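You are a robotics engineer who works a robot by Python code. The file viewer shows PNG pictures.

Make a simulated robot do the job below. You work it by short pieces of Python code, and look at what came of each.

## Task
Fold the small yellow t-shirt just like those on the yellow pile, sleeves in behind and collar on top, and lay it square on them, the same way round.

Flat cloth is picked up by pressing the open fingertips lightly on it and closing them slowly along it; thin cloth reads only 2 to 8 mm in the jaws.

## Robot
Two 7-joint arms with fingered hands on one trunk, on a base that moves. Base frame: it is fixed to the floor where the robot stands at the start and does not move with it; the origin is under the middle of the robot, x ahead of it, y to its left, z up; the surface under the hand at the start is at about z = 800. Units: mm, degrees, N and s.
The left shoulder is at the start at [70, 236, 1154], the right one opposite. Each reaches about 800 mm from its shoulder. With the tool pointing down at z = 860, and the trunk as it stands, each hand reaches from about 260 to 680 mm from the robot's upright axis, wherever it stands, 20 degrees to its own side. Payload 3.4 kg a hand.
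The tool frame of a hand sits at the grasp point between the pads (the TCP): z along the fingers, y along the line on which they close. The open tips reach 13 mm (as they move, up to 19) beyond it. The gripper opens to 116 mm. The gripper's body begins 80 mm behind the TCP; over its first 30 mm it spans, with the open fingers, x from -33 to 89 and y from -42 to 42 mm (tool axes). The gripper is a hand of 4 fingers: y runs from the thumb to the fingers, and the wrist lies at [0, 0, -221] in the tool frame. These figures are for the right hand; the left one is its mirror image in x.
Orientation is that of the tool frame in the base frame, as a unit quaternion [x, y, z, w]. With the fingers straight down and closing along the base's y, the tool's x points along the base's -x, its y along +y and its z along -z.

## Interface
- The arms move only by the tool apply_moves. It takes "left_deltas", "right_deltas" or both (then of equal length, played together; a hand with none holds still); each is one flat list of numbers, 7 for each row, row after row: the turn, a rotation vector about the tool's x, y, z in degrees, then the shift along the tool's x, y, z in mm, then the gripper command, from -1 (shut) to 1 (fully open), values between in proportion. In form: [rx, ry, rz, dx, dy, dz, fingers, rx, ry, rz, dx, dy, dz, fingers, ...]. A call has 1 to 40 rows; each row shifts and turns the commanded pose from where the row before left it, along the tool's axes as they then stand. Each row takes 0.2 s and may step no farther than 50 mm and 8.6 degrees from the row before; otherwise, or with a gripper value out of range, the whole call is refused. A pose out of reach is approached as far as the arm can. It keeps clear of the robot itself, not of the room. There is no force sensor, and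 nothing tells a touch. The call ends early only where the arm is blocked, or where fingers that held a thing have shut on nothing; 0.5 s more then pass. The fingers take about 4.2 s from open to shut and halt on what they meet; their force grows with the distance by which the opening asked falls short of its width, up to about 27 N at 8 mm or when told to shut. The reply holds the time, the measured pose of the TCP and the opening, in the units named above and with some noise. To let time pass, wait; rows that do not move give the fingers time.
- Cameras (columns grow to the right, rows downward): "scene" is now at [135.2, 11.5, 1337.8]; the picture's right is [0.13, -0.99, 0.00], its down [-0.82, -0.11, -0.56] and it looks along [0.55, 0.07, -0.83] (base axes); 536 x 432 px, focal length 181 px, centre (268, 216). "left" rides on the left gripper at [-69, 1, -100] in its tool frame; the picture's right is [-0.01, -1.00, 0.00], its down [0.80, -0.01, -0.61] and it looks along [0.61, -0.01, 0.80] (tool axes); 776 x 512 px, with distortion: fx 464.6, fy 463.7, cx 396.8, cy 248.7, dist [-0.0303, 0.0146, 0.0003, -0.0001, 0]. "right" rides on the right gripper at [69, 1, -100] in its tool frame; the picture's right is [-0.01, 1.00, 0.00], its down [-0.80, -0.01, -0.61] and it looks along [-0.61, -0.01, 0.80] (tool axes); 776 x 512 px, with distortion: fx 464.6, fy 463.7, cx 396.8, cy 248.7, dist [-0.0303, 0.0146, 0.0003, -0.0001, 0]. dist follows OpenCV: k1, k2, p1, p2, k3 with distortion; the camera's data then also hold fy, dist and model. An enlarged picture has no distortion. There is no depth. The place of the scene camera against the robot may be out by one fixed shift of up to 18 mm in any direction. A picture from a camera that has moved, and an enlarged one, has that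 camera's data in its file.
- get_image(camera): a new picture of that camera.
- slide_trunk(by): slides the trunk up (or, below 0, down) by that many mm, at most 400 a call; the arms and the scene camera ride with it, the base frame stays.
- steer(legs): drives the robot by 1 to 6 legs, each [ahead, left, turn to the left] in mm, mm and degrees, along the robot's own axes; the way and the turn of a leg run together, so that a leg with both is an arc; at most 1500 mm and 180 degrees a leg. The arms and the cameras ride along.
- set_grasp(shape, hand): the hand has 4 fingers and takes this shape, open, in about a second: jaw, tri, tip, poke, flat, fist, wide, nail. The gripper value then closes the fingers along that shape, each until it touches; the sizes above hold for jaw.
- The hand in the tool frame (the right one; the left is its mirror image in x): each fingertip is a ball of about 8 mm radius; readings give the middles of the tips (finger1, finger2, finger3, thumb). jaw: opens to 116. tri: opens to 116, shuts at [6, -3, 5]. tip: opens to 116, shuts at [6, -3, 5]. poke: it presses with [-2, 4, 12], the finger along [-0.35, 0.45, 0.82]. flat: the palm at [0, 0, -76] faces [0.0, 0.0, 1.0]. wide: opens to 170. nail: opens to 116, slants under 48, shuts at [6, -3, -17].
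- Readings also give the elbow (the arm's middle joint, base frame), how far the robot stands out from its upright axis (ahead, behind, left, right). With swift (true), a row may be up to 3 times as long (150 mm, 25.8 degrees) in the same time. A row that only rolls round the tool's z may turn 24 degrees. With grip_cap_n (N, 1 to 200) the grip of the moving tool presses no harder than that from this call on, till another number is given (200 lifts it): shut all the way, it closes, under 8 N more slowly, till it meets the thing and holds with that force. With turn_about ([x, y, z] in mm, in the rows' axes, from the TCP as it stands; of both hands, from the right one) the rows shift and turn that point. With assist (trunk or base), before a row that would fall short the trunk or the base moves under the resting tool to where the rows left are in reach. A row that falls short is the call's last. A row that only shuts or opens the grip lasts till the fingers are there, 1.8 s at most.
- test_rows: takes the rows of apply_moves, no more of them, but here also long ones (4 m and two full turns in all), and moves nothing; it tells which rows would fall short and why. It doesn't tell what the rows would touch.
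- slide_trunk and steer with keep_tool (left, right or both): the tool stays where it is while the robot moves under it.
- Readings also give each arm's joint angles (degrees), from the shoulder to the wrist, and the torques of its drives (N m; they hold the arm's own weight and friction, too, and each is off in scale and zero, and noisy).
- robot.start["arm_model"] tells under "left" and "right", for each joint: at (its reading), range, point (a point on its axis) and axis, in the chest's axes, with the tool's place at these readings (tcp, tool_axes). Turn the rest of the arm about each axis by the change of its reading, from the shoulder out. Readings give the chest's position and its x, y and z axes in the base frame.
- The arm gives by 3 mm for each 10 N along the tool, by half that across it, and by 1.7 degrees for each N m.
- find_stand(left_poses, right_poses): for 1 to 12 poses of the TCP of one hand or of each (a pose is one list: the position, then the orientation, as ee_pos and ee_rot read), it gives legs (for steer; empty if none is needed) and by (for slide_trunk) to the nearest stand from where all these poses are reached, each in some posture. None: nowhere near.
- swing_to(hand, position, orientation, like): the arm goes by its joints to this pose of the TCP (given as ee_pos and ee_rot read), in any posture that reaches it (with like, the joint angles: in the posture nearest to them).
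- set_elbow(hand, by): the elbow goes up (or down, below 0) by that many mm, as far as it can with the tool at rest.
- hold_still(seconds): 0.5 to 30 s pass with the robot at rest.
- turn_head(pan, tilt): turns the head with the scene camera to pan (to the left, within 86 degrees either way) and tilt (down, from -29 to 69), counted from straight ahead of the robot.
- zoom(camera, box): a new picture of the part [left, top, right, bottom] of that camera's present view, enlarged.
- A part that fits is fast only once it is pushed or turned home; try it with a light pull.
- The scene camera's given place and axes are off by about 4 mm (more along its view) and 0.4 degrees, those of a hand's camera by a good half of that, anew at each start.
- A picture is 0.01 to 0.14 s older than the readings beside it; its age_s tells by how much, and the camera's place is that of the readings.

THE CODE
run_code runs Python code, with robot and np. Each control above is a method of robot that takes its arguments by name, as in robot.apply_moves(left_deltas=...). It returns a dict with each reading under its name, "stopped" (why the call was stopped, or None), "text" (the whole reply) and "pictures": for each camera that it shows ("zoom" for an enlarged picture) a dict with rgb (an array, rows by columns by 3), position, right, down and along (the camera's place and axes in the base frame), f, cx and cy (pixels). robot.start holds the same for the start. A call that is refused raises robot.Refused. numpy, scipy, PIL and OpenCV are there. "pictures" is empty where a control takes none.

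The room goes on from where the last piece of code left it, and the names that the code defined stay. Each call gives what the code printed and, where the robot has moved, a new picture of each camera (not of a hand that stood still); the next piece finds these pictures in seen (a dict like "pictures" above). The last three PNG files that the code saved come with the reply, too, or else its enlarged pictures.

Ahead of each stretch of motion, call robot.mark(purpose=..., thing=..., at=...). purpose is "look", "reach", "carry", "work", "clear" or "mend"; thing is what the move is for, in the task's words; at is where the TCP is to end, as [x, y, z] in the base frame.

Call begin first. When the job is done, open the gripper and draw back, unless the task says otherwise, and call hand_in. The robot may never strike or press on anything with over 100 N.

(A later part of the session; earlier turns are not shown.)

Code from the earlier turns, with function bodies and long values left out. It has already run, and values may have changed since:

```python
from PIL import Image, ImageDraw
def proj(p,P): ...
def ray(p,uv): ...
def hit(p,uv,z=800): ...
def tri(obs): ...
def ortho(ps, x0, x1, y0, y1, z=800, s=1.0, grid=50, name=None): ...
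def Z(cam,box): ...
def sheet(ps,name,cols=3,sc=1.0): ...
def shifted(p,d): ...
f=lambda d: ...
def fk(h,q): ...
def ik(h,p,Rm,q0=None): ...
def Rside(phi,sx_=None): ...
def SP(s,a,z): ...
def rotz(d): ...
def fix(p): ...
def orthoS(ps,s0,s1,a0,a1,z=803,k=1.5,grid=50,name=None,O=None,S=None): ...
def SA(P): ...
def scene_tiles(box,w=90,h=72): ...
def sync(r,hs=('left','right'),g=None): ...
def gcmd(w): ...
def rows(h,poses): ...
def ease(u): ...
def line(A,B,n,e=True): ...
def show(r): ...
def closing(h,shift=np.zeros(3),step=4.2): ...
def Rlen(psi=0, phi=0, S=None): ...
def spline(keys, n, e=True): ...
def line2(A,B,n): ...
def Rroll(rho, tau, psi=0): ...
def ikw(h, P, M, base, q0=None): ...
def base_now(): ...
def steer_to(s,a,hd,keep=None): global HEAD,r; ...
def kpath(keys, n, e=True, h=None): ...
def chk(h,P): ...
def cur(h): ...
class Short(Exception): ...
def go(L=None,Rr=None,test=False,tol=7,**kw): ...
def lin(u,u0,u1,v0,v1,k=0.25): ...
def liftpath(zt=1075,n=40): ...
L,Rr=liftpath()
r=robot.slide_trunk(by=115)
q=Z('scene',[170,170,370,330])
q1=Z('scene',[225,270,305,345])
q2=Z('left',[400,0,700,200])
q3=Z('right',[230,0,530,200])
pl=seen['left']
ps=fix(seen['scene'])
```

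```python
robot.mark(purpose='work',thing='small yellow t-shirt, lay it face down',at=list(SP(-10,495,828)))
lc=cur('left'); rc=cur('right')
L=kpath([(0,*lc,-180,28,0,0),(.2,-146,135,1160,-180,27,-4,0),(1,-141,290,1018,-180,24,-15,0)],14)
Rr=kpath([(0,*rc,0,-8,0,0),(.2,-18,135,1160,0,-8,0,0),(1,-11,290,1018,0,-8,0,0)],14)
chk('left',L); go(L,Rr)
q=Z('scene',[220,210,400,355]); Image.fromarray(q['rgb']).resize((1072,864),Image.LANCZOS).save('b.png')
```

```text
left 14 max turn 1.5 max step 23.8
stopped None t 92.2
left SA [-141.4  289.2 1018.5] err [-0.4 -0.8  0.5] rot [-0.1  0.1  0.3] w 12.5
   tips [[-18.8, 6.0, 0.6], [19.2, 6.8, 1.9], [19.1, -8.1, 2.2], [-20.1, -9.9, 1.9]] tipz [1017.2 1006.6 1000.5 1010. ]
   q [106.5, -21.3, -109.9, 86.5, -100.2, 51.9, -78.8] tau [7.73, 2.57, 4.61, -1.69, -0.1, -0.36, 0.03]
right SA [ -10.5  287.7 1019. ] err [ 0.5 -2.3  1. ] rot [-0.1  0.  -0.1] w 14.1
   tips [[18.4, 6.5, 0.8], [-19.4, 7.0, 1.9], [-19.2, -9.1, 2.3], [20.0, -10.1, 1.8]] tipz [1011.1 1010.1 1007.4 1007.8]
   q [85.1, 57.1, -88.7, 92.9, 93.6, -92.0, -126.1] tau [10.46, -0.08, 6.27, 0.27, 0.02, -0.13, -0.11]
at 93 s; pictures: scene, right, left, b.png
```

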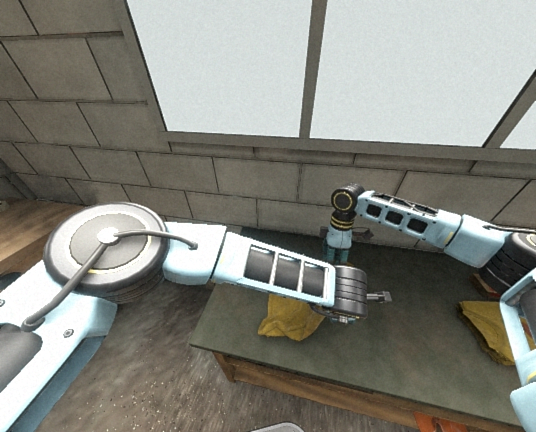

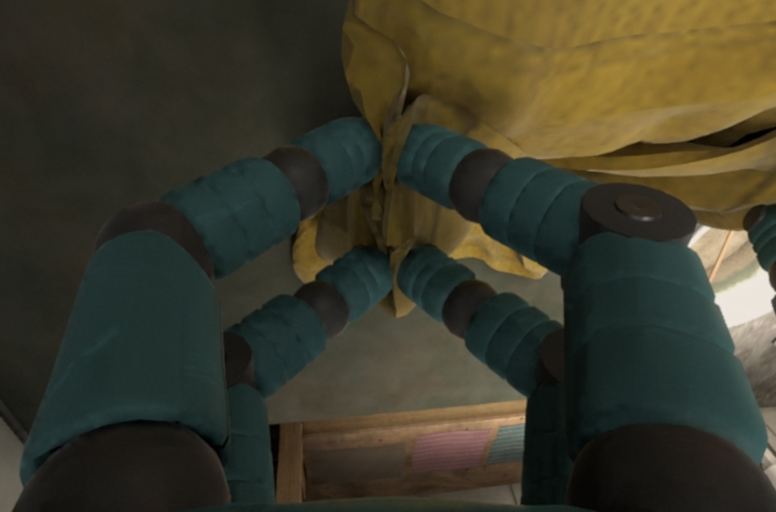

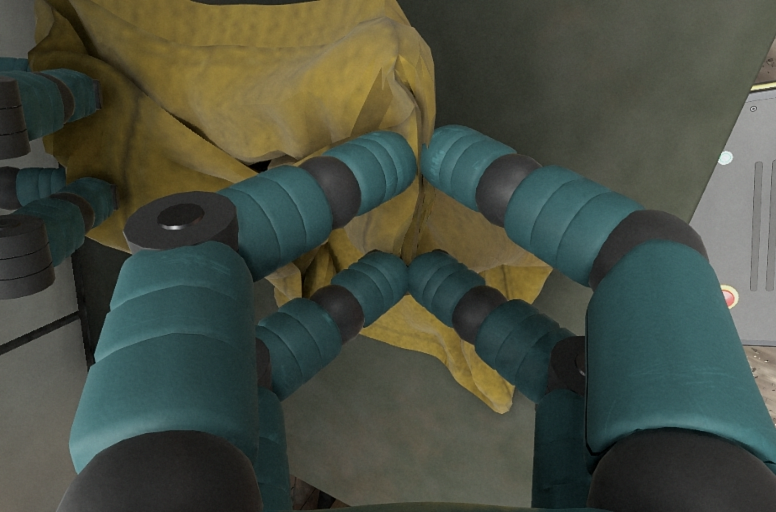

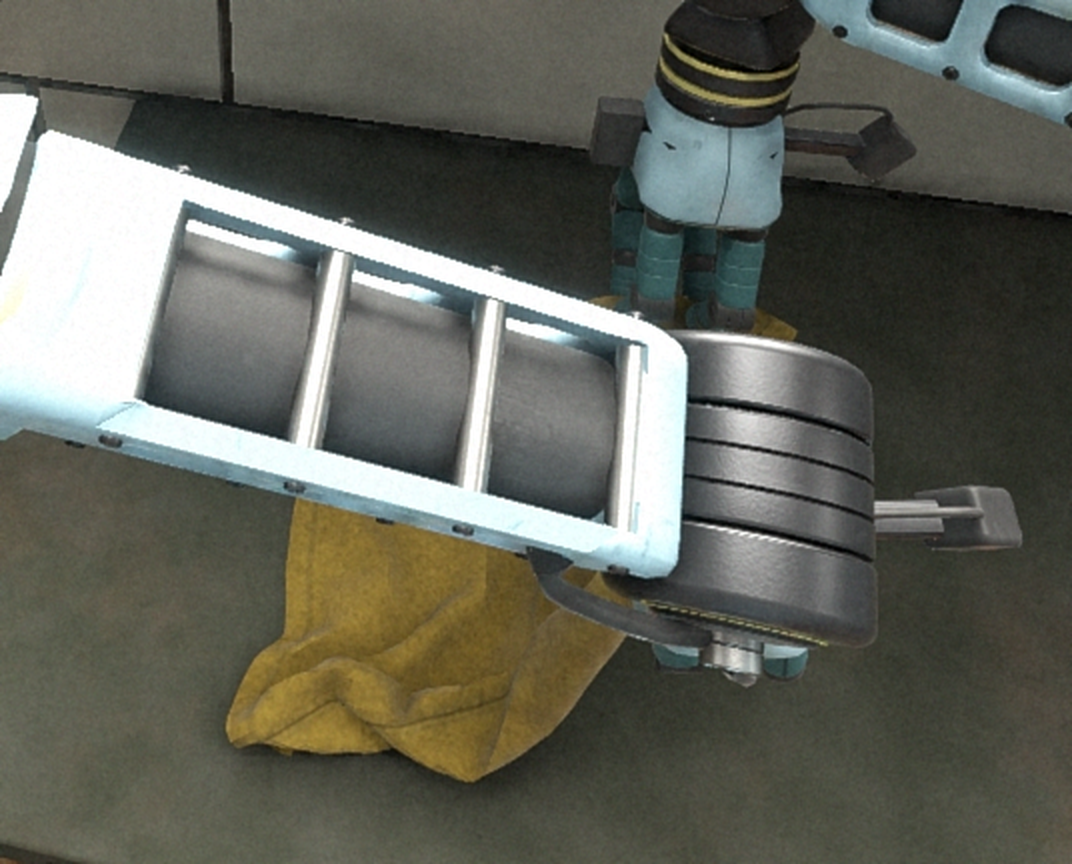

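```python
steer_to(-548,325,-2,keep='both')
lc=cur('left'); rc=cur('right')
L=kpath([(0,*lc,-180,24,-15,0),(.75,-139,465,865,-180,20,-14,0),(1,-139,520,834,-180,18,-10,0)],15)
Rr=kpath([(0,*rc,0,-8,0,0),(.75,-8,465,862,0,-8,0,0),(1,-7,520,829,0,-8,0,0)],15)
chk('left',L); go(L,Rr)
T=scene_tiles([190,235,380,370]); orthoS(T,-300,200,0,650,name='b.png')
```

```text
base [-549.4  321.5    0. ] -1.6708395720712161
stopped None t 99.4
left SA [-142.   282.7 1018.6] err [-1.  -7.3  0.6] rot [-0.1  0.4  0.2] w 12.5
   tips [[-18.8, 6.0, 0.6], [19.2, 6.8, 1.9], [19.1, -8.1, 2.2], [-20.1, -9.9, 1.9]] tipz [1017.2 1006.8 1000.7 1010.1]
   q [120.3, 30.5, -128.8, 133.6, -118.7, 49.5, -61.8] tau [8.09, -0.54, 3.93, -0.83, -0.07, -0.27, 0.0]
right SA [  -9.   279.7 1019. ] err [  2.  -10.3   1. ] rot [ 0.1  0.1 -0.2] w 14.1
   tips [[18.4, 6.5, 0.8], [-19.4, 7.0, 1.9], [-19.2, -9.1, 2.3], [20.0, -10.1, 1.8]] tipz [1011.1 1010.  1007.4 1007.9]
   q [86.0, -18.9, -87.8, 22.7, 90.2, -93.8, -140.4] tau [13.83, -1.14, 2.1, 0.01, 0.01, -0.07, -0.11]
left 15 max turn 1.2 max step 26.6
stopped None t 103.4
left SA [-138.8  521.6  834. ] err [0.2 1.6 0. ] rot [-0.1  0.  -0.2] w 12.5
   tips [[-18.8, 6.0, 0.6], [19.2, 6.8, 1.9], [19.1, -8.1, 2.2], [-20.1, -9.9, 1.9]] tipz [830.6 822.9 818.1 824.7]
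   q [69.3, -19.2, -114.5, 61.3, -121.5, 57.4, -79.1] tau [8.0, -4.62, 3.69, 0.78, -0.16, -0.45, 0.06]
right SA [ -7.9 521.5 828.4] err [-0.9  1.5 -0.6] rot [ 0.  -0.1 -0.1] w 14.1
   tips [[18.4, 6.5, 0.8], [-19.4, 7.0, 1.9], [-19.2, -9.1, 2.3], [20.0, -10.1, 1.8]] tipz [820.5 819.5 816.9 817.2]
   q [67.5, 18.7, -92.6, 46.4, 84.6, -75.2, -153.1] tau [13.35, -0.29, 3.66, 0.39, -0.05, -0.24, -0.11]
at 104 s; pictures: scene, right, left, b.png
```

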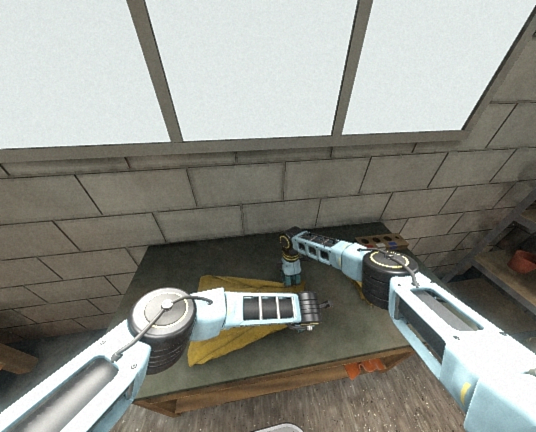

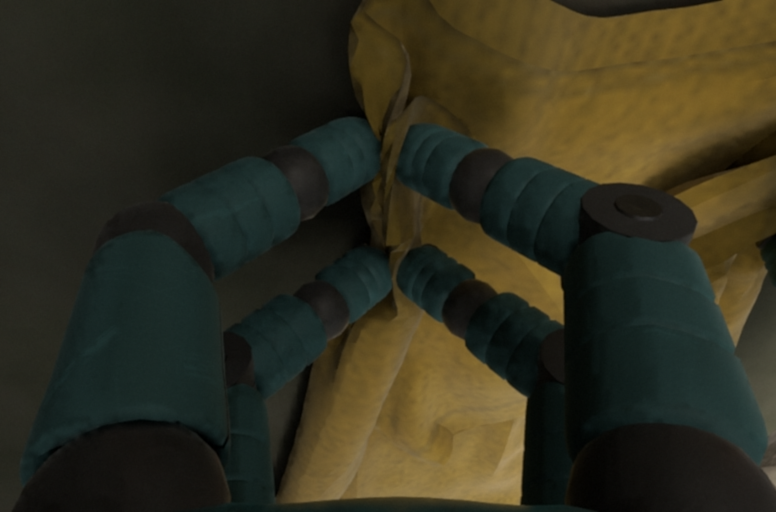

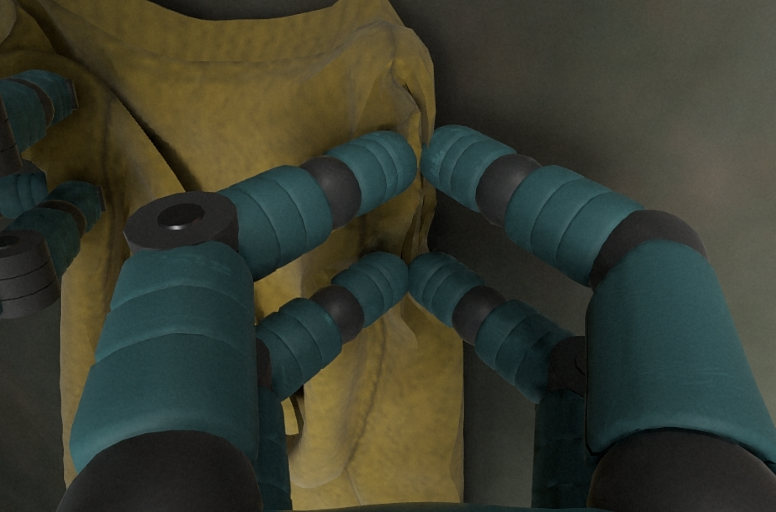

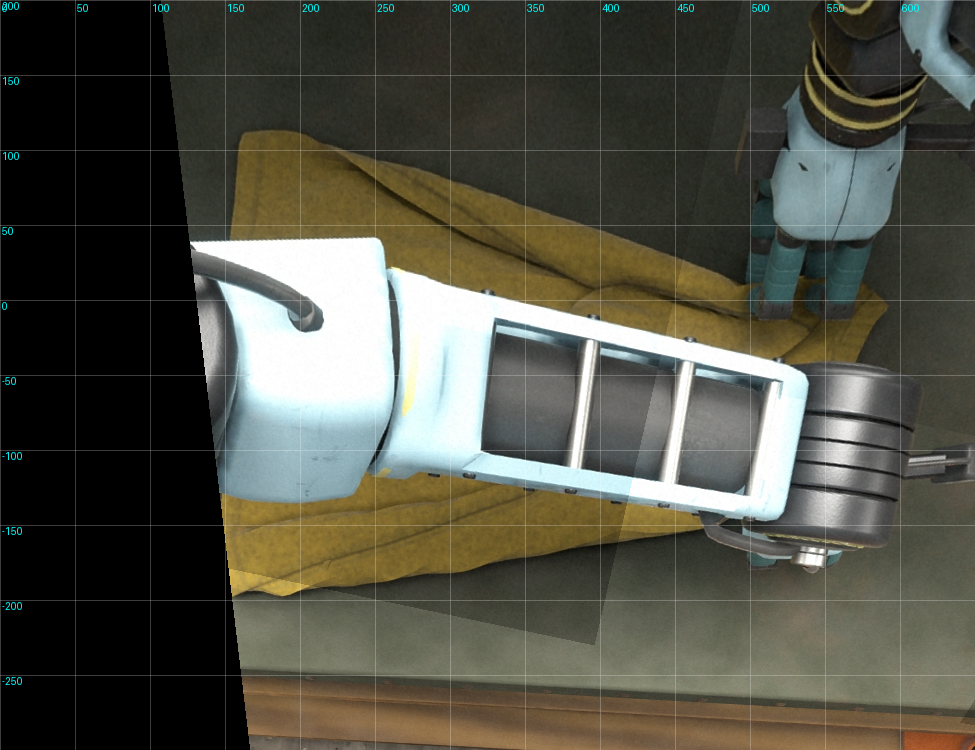

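```python
robot.mark(purpose='reach',thing='small yellow t-shirt, near hem corner',at=list(SP(-170,190,930)))
L=kpath([(0,-139,520,834,-180,18,-10,0),(.12,-143,520,829,-180,18,-9,11),(.27,-150,519,829,-180,17,-8,28),(.42,-165,508,880,-180,14,-6,38),(.7,-172,360,935,-180,6,-2,44),(1,-170,205,930,-180,0,0,44)],24,e=False)
L=[(P,M_,max(w_,4.5)) for P,M_,w_ in L]
chk('left',L); go(L,None)
T=scene_tiles([170,235,380,370]); orthoS(T,-300,200,50,650,k=1.7,name='b.png')
```

```text
left 24 max turn 1.5 max step 28.6
stopped None t 109.5
left SA [-169.3  206.5  930. ] err [0.7 1.5 0. ] rot [ 0.2 -0.1  0.2] w 42.2
   tips [[-19.0, 30.0, 5.0], [18.7, 29.0, 5.3], [18.4, -30.7, 5.1], [-19.5, -28.8, 4.5]] tipz [916.9 916.6 917.  917.6]
   q [86.7, 43.3, -108.8, 119.3, -102.8, 72.7, -100.2] tau [8.71, -0.92, 4.63, 0.78, 0.2, -0.19, 0.03]
right SA [ -7.5 520.8 828.6] err [-0.5  0.8 -0.4] rot [ 0.   0.  -0.1] w 14.1
   tips [[18.4, 6.5, 0.8], [-19.4, 7.0, 1.9], [-19.2, -9.1, 2.3], [20.0, -10.1, 1.8]] tipz [820.7 819.7 817.  817.4]
   q [67.5, 18.7, -92.6, 46.3, 84.6, -75.2, -153.2] tau [13.4, -0.07, 3.66, 0.48, -0.01, -0.23, -0.09]
at 112 s; pictures: scene, left, b.png
```

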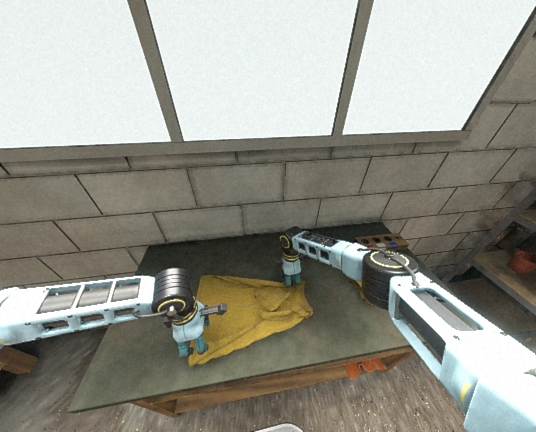

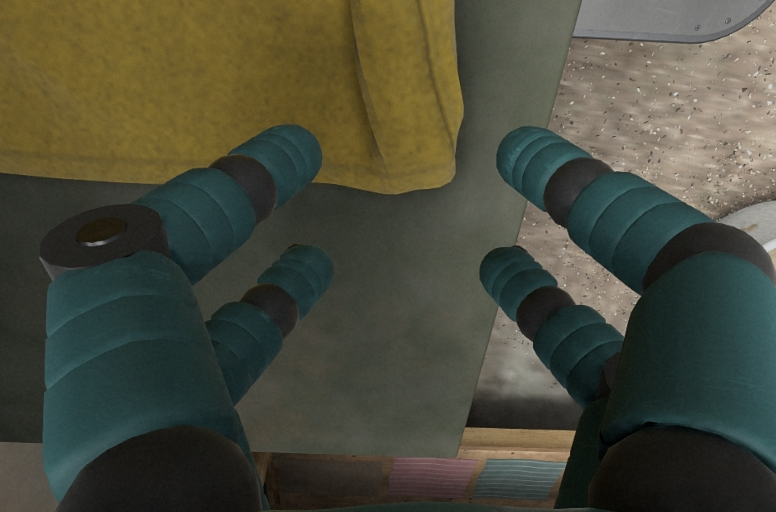

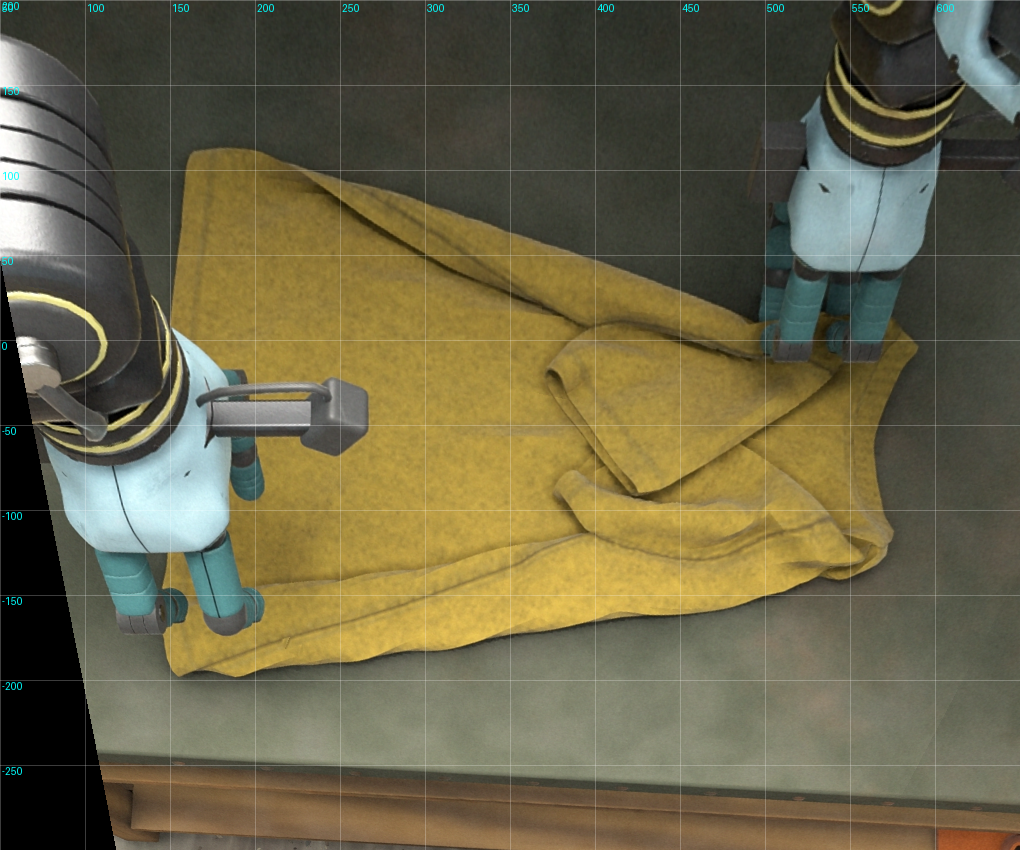

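```python
pl=seen['left']; print([SA(hit(pl,uv,806)) for uv in ((455,180),(390,193),(463,110),(455,20),(385,165),(355,30),(0,173),(430,40))])
robot.mark(purpose='reach',thing='small yellow t-shirt, near hem corner',at=list(SP(-160,184,812)))
L=kpath([(0,*cur('left'),-180,0,0,44),(.6,-160,184,845,-180,0,0,37),(1,-160,184,812.5,-180,0,0,37)],8)
go(L,None)
robot.mark(purpose='work',thing='small yellow t-shirt, pinch the near hem corner',at=list(SP(-160,184,812)))
go(closing('left'),None)
q=Z('left',[270,60,570,260]); q2=Z('left',[270,200,570,400]); sheet([q,q2],'a.png',2)
```

```text
[array([-200.9,  152.5,  806. ]), array([-165.3,  144.1,  806. ]), array([-201.7,  191.9,  806. ]), array([-194.4,  233.2,  806. ]), array([-162.7,  161.4,  806. ]), array([-149.8,  228.7,  806. ]), array([ 47.7, 156.3, 806. ]), array([-183.7,  224.6,  806. ])]
stopped None t 114.1
left SA [-159.6  186.   815.4] err [0.4 2.  2.9] rot [ 0.1 -0.2  0.2] w 38.4
   tips [[-19.3, 25.7, 5.4], [19.2, 26.2, 3.5], [18.5, -26.0, 4.0], [-19.3, -26.9, 3.5]] tipz [802.  803.8 803.4 804. ]
   q [74.0, 39.6, -114.6, 104.5, -113.3, 60.6, -104.6] tau [5.67, -0.39, 2.3, 0.8, 0.19, -0.36, -0.01]
right SA [ -8.1 521.  829.1] err [-1.1  1.   0.1] rot [ 0.1 -0.  -0.1] w 14.1
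   tips [[18.4, 6.5, 0.8], [-19.4, 7.0, 1.9], [-19.2, -9.1, 2.3], [20.0, -10.1, 1.8]] tipz [821.2 820.2 817.6 817.9]
   q [67.5, 18.6, -92.6, 46.2, 84.6, -75.2, -153.3] tau [13.04, -0.6, 3.86, 0.33, 0.02, -0.21, -0.11]
stopped None t 118.1
left SA [-159.7  185.9  813.5] err [0.3 1.9 1. ] rot [ 0.2 -0.3  0.2] w 12.0
   tips [[-19.4, 5.4, 1.7], [19.0, 8.2, 2.0], [18.9, -8.3, 1.7], [-18.0, -10.7, 2.7]] tipz [803.9 803.4 803.7 802.9]
   q [73.9, 39.5, -114.7, 104.4, -113.3, 60.3, -104.6] tau [7.79, 0.12, 3.46, 1.26, 0.04, -0.23, 0.04]
right SA [ -7.7 520.9 828.8] err [-0.7  0.9 -0.2] rot [ 0.   0.  -0.1] w 14.1
   tips [[18.4, 6.5, 0.8], [-19.4, 7.0, 1.9], [-19.2, -9.1, 2.3], [20.0, -10.1, 1.8]] tipz [820.9 819.9 817.2 817.6]
   q [67.5, 18.6, -92.6, 46.2, 84.6, -75.3, -153.3] tau [13.4, -0.13, 3.66, 0.46, 0.0, -0.23, -0.07]
at 118 s; pictures: scene, left, a.png
```

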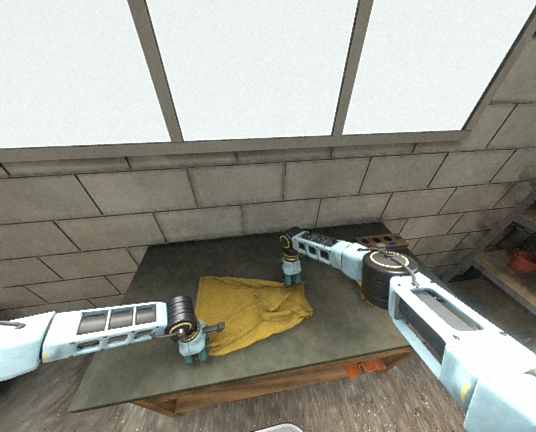

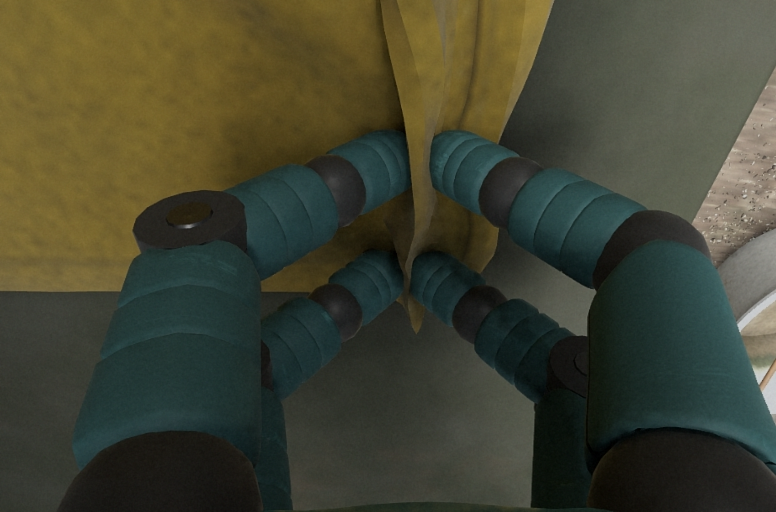

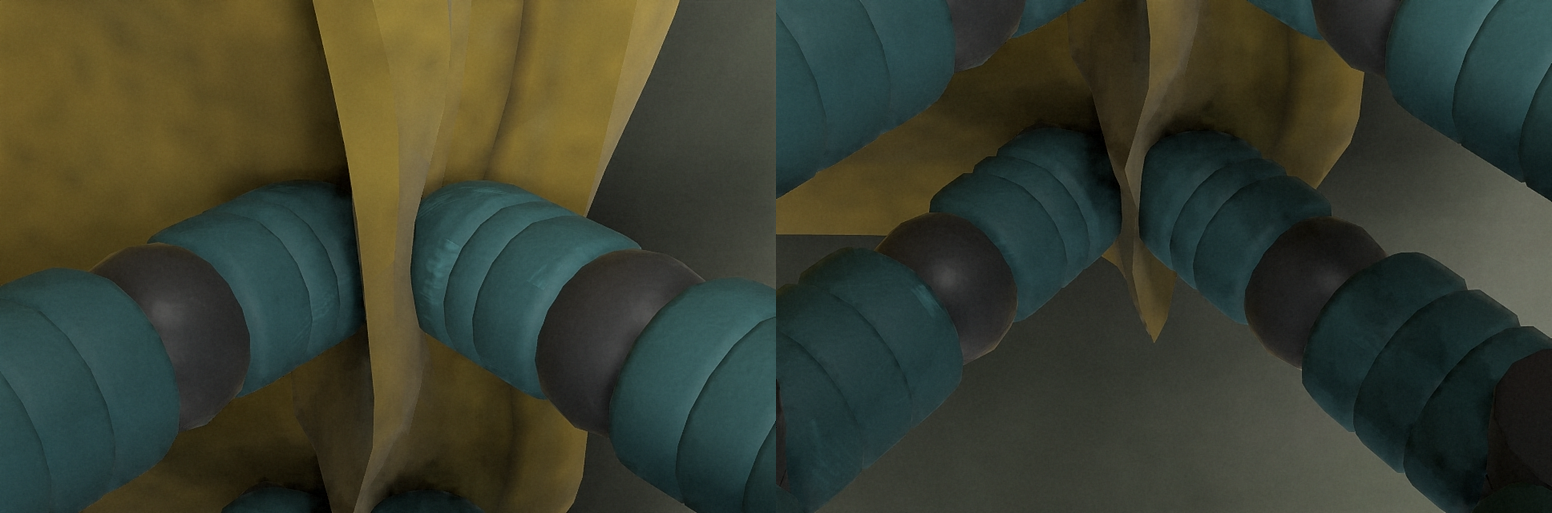

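```python
robot.mark(purpose='work',thing='small yellow t-shirt, fold the near side in',at=list(SP(-74,175,826)))
L=kpath([(0,*cur('left'),-180,0,0,0),(.35,-143,182,856,-180,0,0,0),(.7,-100,177,858,-180,0,0,0),(1,-76,175,828,-180,0,0,0)],11)
go(L,None)
T=scene_tiles([170,255,340,370]); orthoS(T,-260,160,80,630,k=1.8,name='b.png')
pl=robot.get_image(camera='left')['pictures']['left']; orthoS([pl],-200,20,80,260,z=806,k=3.5,grid=20,name='a.png')
```

```text
stopped None t 120.9
left SA [-75.6 176.7 828. ] err [0.4 1.7 0. ] rot [0.1 0.1 0.2] w 12.0
   tips [[-19.4, 5.4, 1.7], [19.0, 8.2, 2.0], [18.9, -8.3, 1.7], [-18.0, -10.7, 2.7]] tipz [818.3 818.  818.3 817.3]
   q [75.2, 34.5, -109.6, 87.2, -102.6, 62.0, -120.3] tau [9.8, -0.29, 4.06, 0.45, 0.05, -0.19, 0.08]
right SA [ -7.4 521.  828.6] err [-0.4  1.  -0.4] rot [ 0.   0.  -0.1] w 14.1
   tips [[18.4, 6.5, 0.8], [-19.4, 7.0, 1.9], [-19.2, -9.1, 2.3], [20.0, -10.1, 1.8]] tipz [820.7 819.7 817.  817.4]
   q [67.5, 18.8, -92.6, 46.5, 84.6, -75.2, -153.2] tau [13.33, -0.32, 3.9, 0.36, 0.0, -0.25, -0.1]
at 121 s; pictures: scene, left, b.png, a.png
```

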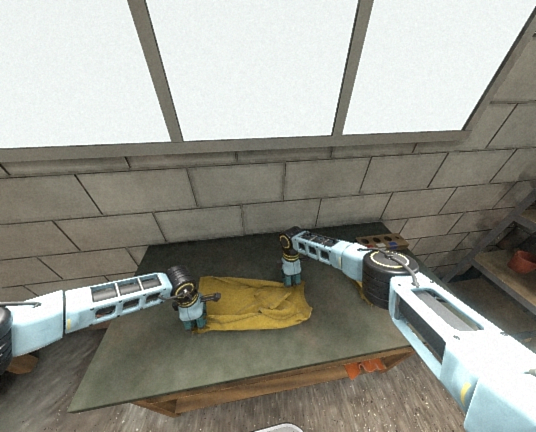

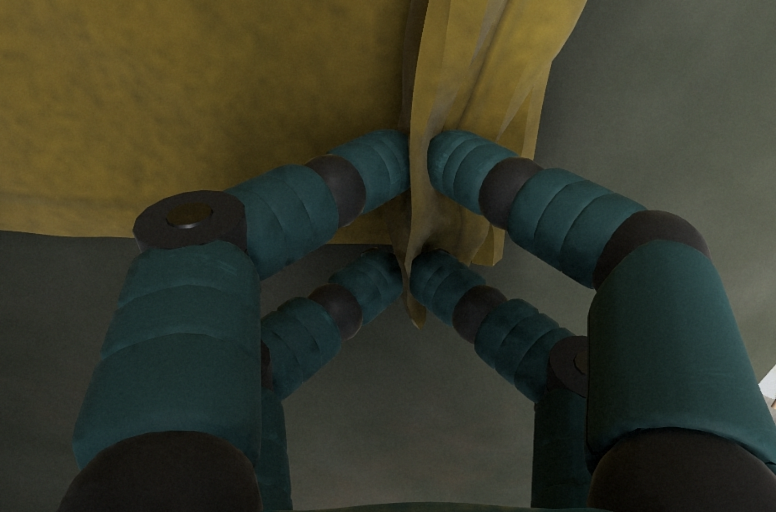

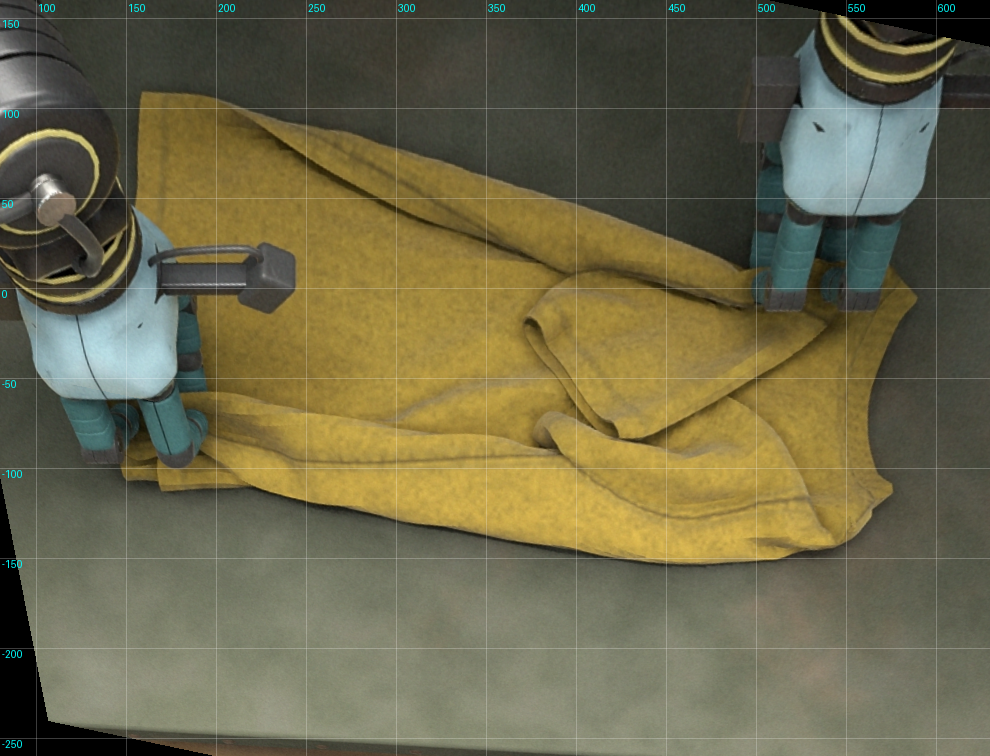

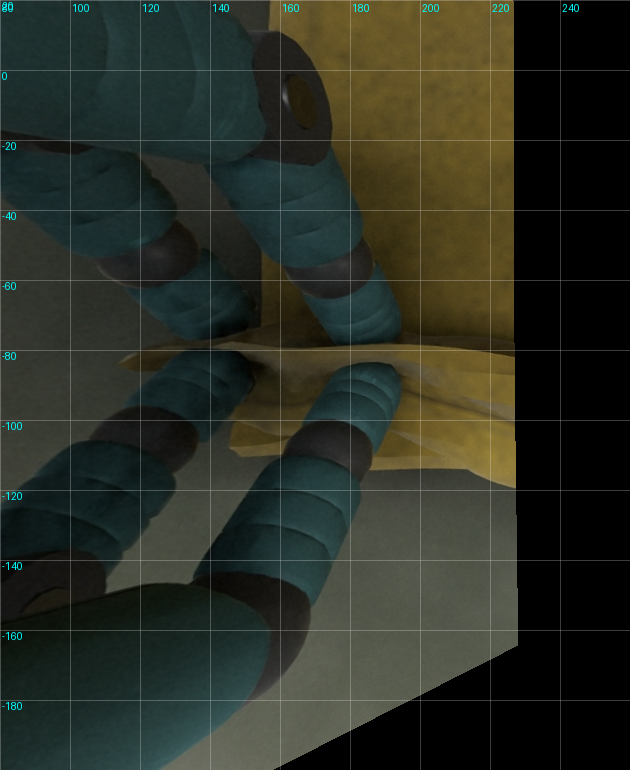

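```python
q=Z('scene',[178,308,228,348]); q2=Z('left',[400,100,620,300]); q3=Z('scene',[215,295,285,345]); q4=Z('scene',[265,280,325,335]); sheet([q,q2,q3,q4],'a.png',2)
```

```text
at 121 s; pictures: a.png
```

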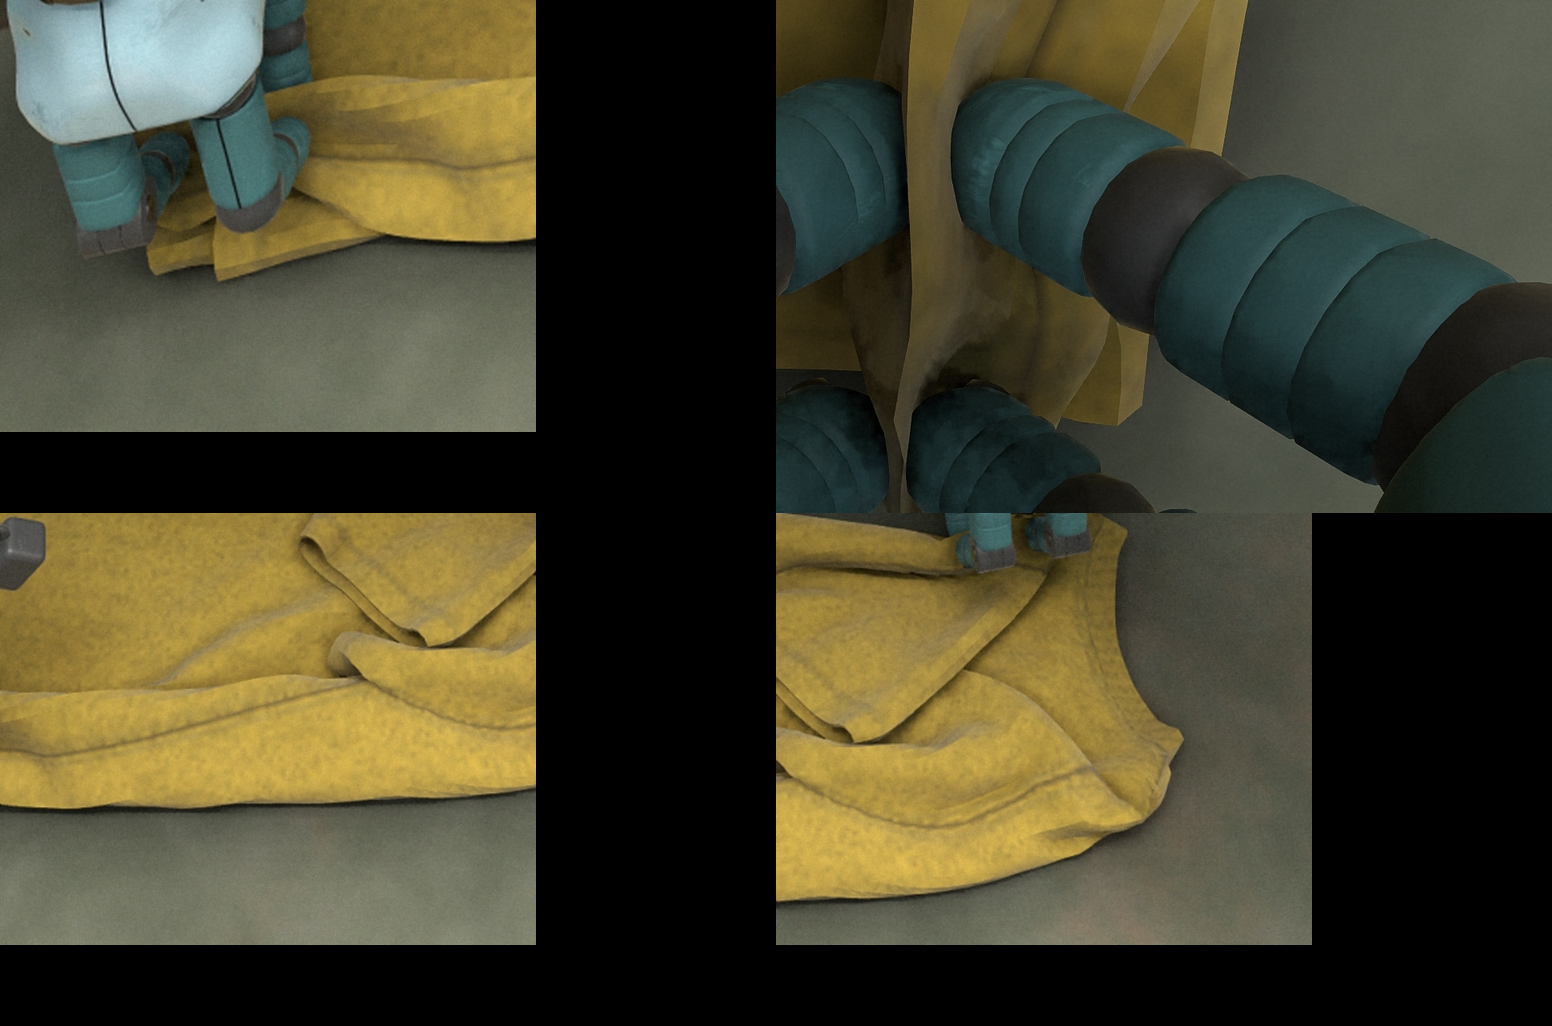

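```python
robot.mark(purpose='mend',thing='small yellow t-shirt, draw the pleats out of the near side',at=list(SP(-215,196,828)))
L=kpath([(0,*cur('left'),-180,0,0,0),(.35,-115,182,868,-180,0,0,0),(.7,-175,190,856,-180,4,0,0),(1,-216,196,830,-180,8,0,0)],12)
go(L,None)
T=scene_tiles([170,255,340,380]); orthoS(T,-260,160,80,630,k=1.8,name='b.png')
```

```text
stopped None t 123.8
left SA [-215.3  197.9  830.3] err [0.7 1.9 0.3] rot [-0.  -0.2  0. ] w 12.0
   tips [[-19.4, 5.4, 1.7], [19.3, 7.2, 3.7], [18.9, -8.3, 1.7], [-18.0, -10.7, 2.7]] tipz [821.4 819.6 819.4 818.2]
   q [73.0, 42.6, -118.5, 122.1, -133.7, 65.6, -83.9] tau [6.3, 0.11, 3.12, 2.87, 0.06, -0.2, 0.04]
right SA [ -7.6 520.8 828.7] err [-0.6  0.8 -0.3] rot [ 0.   0.  -0.1] w 14.1
   tips [[18.4, 6.5, 0.8], [-19.4, 7.0, 1.9], [-19.2, -9.1, 2.3], [20.0, -10.1, 1.8]] tipz [820.8 819.8 817.1 817.5]
   q [67.5, 18.7, -92.6, 46.3, 84.6, -75.3, -153.3] tau [13.4, -0.62, 3.55, 0.07, -0.04, -0.23, -0.12]
at 124 s; pictures: scene, left, b.png
```

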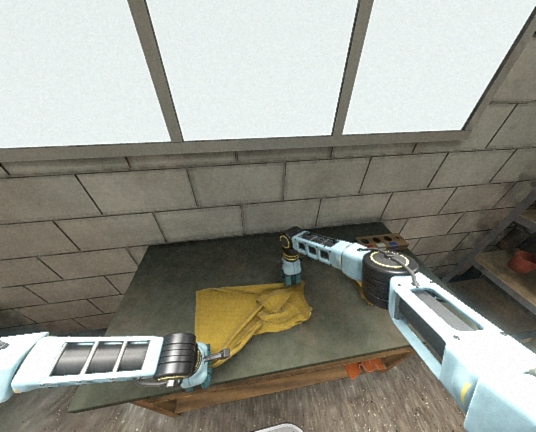

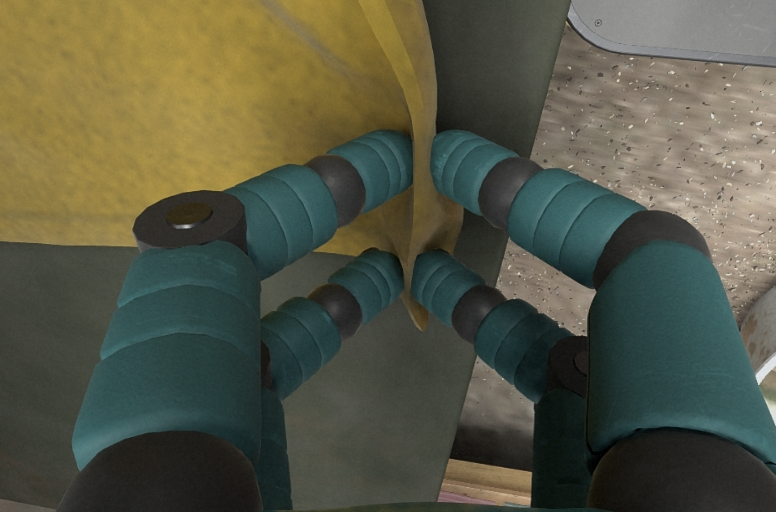

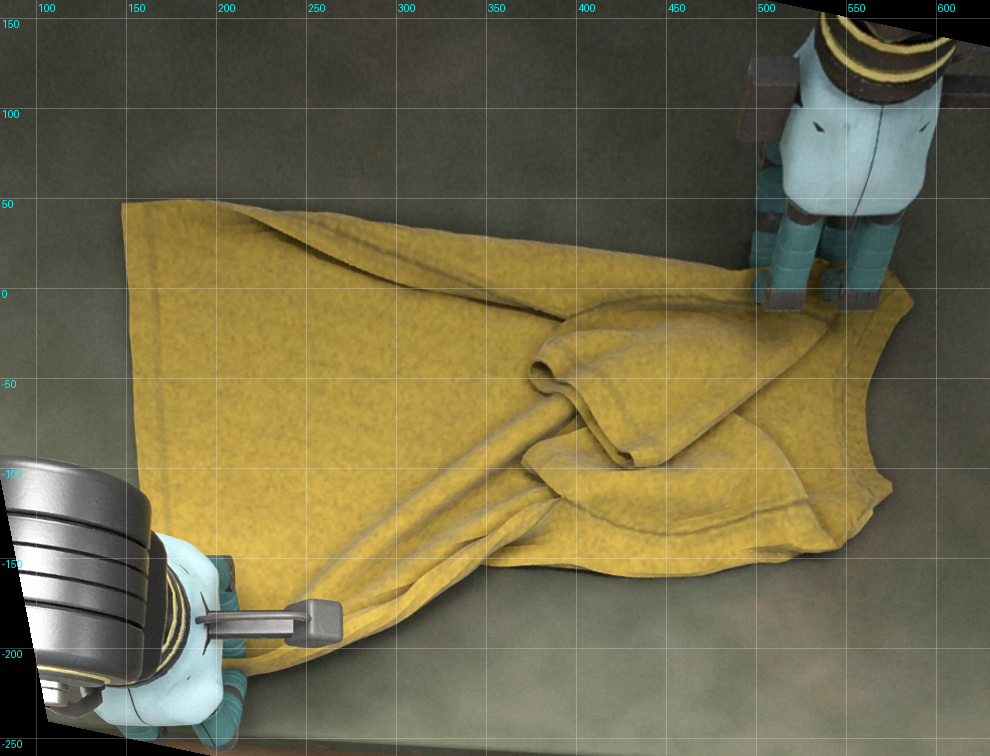

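```python
robot.mark(purpose='mend',thing='small yellow t-shirt, far sleeve, to stretch the front flat',at=list(SP(-57,429,815)))
Rr=kpath([(0,*cur('right'),0,-8,0,0),(.15,-3,520,825,0,-8,0,12),(.33,4,520,825,0,-8,0,28),(.55,2,508,868,-10,-5,0,35),(1,-57,432,880,-45,0,0,37)],18,e=False)
Rr=[(P,M_,max(w_,4.5)) for P,M_,w_ in Rr]
chk('right',Rr); go(None,Rr)
pr=robot.get_image(camera='right')['pictures']['right']; orthoS([pr],-180,60,300,560,z=815,k=3.2,grid=20,name='a.png')
T=scene_tiles([230,265,330,345]); orthoS(T,-200,80,280,630,z=815,k=2.6,grid=20,name='b.png')
```

```text
right 18 max turn 5.4 max step 17.5
stopped None t 128.6
left SA [-215.4  198.4  829.8] err [ 0.6  2.4 -0.2] rot [-0.  -0.2  0. ] w 12.0
   tips [[-19.4, 5.4, 1.7], [19.3, 7.2, 3.7], [18.9, -8.3, 1.7], [-18.0, -10.7, 2.7]] tipz [820.9 819.1 818.9 817.7]
   q [72.9, 42.5, -118.5, 121.9, -133.7, 65.5, -83.9] tau [6.88, 0.38, 3.48, 2.6, 0.07, -0.16, 0.04]
right SA [-58.7 434.3 880.1] err [-1.7  2.3  0.1] rot [-0.1 -0.2 -0.2] w 34.7
   tips [[18.8, 26.3, 3.9], [-18.9, 25.7, 5.6], [-18.8, -26.0, 5.2], [17.5, -26.4, 5.1]] tipz [868.2 866.6 866.9 866.9]
   q [70.8, 26.5, -93.4, 82.3, 74.2, -75.8, -78.8] tau [12.27, 0.05, 5.57, 1.51, 0.02, -0.15, -0.04]
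at 129 s; pictures: scene, right, a.png, b.png
```

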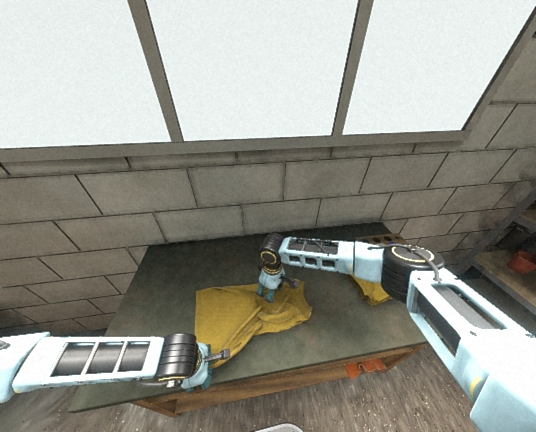

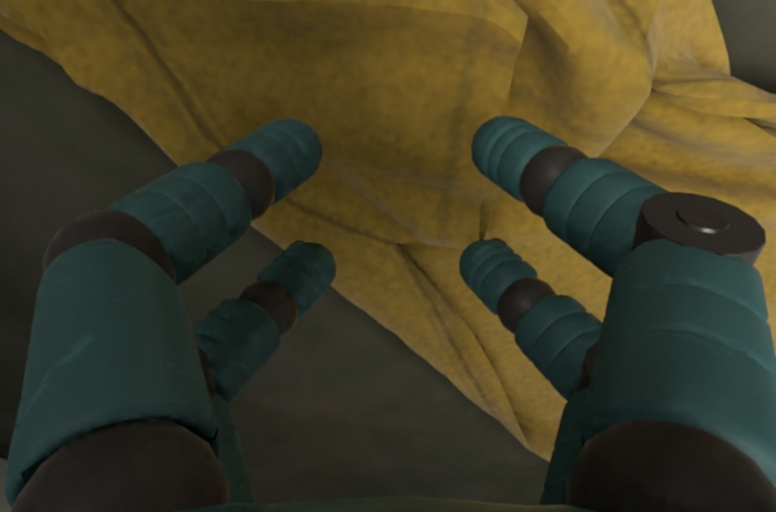

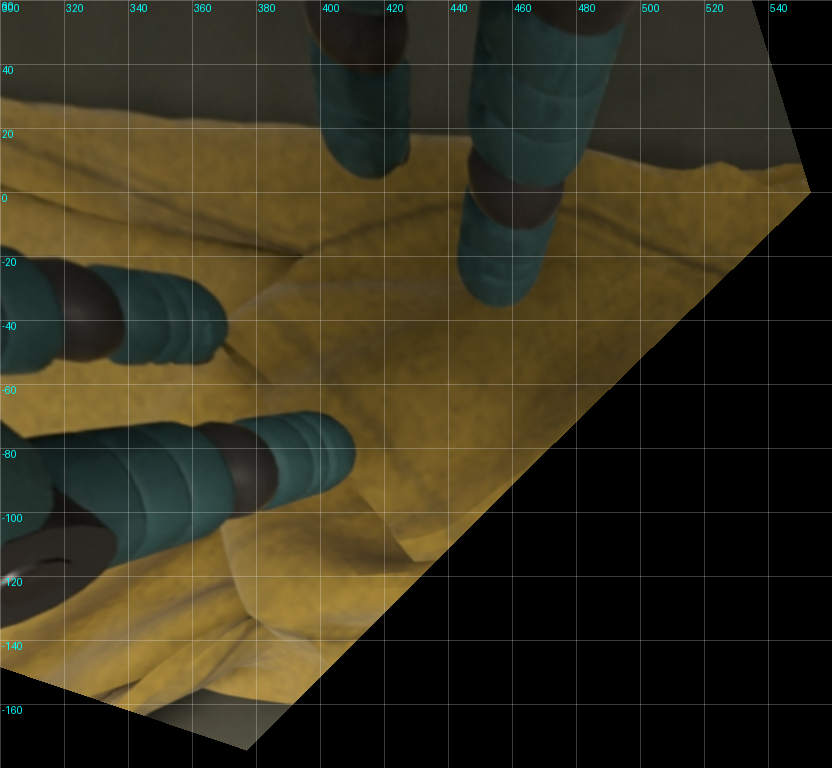

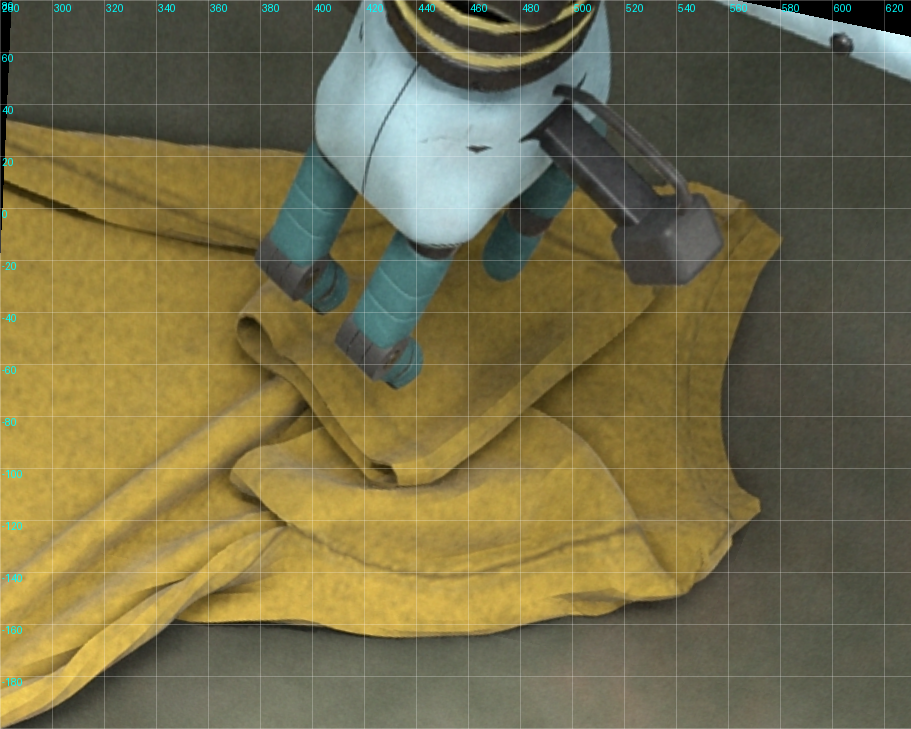

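```python
Rr=kpath([(0,*cur('right'),-45,0,0,37),(.6,-53,427,838,-44,0,0,40),(1,-53,427,813.5,-44,0,0,40)],6)
go(None,Rr)
go(None,closing('right'))
q=Z('right',[270,60,570,260]); q2=Z('right',[270,200,570,400]); sheet([q,q2],'a.png',2)
```

```text
stopped None t 130.4
left SA [-216.   198.2  829.8] err [ 0.   2.2 -0.2] rot [ 0.1 -0.3  0. ] w 12.0
   tips [[-19.4, 5.4, 1.7], [19.3, 7.2, 3.7], [18.9, -8.3, 1.7], [-18.0, -10.7, 2.7]] tipz [821.  819.  818.9 817.7]
   q [72.9, 42.5, -118.4, 121.8, -133.6, 65.5, -84.0] tau [6.92, -0.49, 3.34, 2.4, 0.19, -0.17, 0.0]
right SA [-54.5 428.8 817.2] err [-1.5  1.8  3.7] rot [-0.3  0.1 -0.1] w 39.4
   tips [[18.3, 27.3, 3.5], [-19.2, 27.9, 4.4], [-18.9, -27.8, 4.7], [18.0, -27.9, 4.8]] tipz [805.9 804.9 804.3 804.3]
   q [65.7, 20.3, -96.4, 70.0, 72.9, -68.8, -83.7] tau [7.79, -0.7, 2.31, 0.02, -0.22, 0.1, -0.05]
stopped None t 134.3
left SA [-215.6  198.2  829.9] err [ 0.4  2.2 -0.1] rot [-0.  -0.2  0. ] w 12.0
   tips [[-19.4, 5.4, 1.7], [19.3, 7.2, 3.7], [18.9, -8.3, 1.7], [-18.0, -10.7, 2.7]] tipz [821.  819.2 819.  817.8]
   q [72.9, 42.5, -118.4, 121.9, -133.6, 65.5, -83.9] tau [6.74, 0.08, 3.32, 2.54, 0.08, -0.14, 0.04]
right SA [-53.9 429.2 814.5] err [-0.9  2.2  1. ] rot [ 0.   0.  -0.1] w 15.7
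   tips [[18.8, 5.8, 1.6], [-19.2, 8.0, 2.1], [-19.0, -8.1, 1.8], [18.2, -11.8, 2.4]] tipz [804.9 804.4 804.7 804.1]
   q [65.5, 20.3, -96.7, 70.1, 72.3, -68.4, -83.3] tau [10.39, -0.69, 3.9, 1.05, 0.04, -0.12, -0.07]
at 134 s; pictures: scene, right, a.png
```

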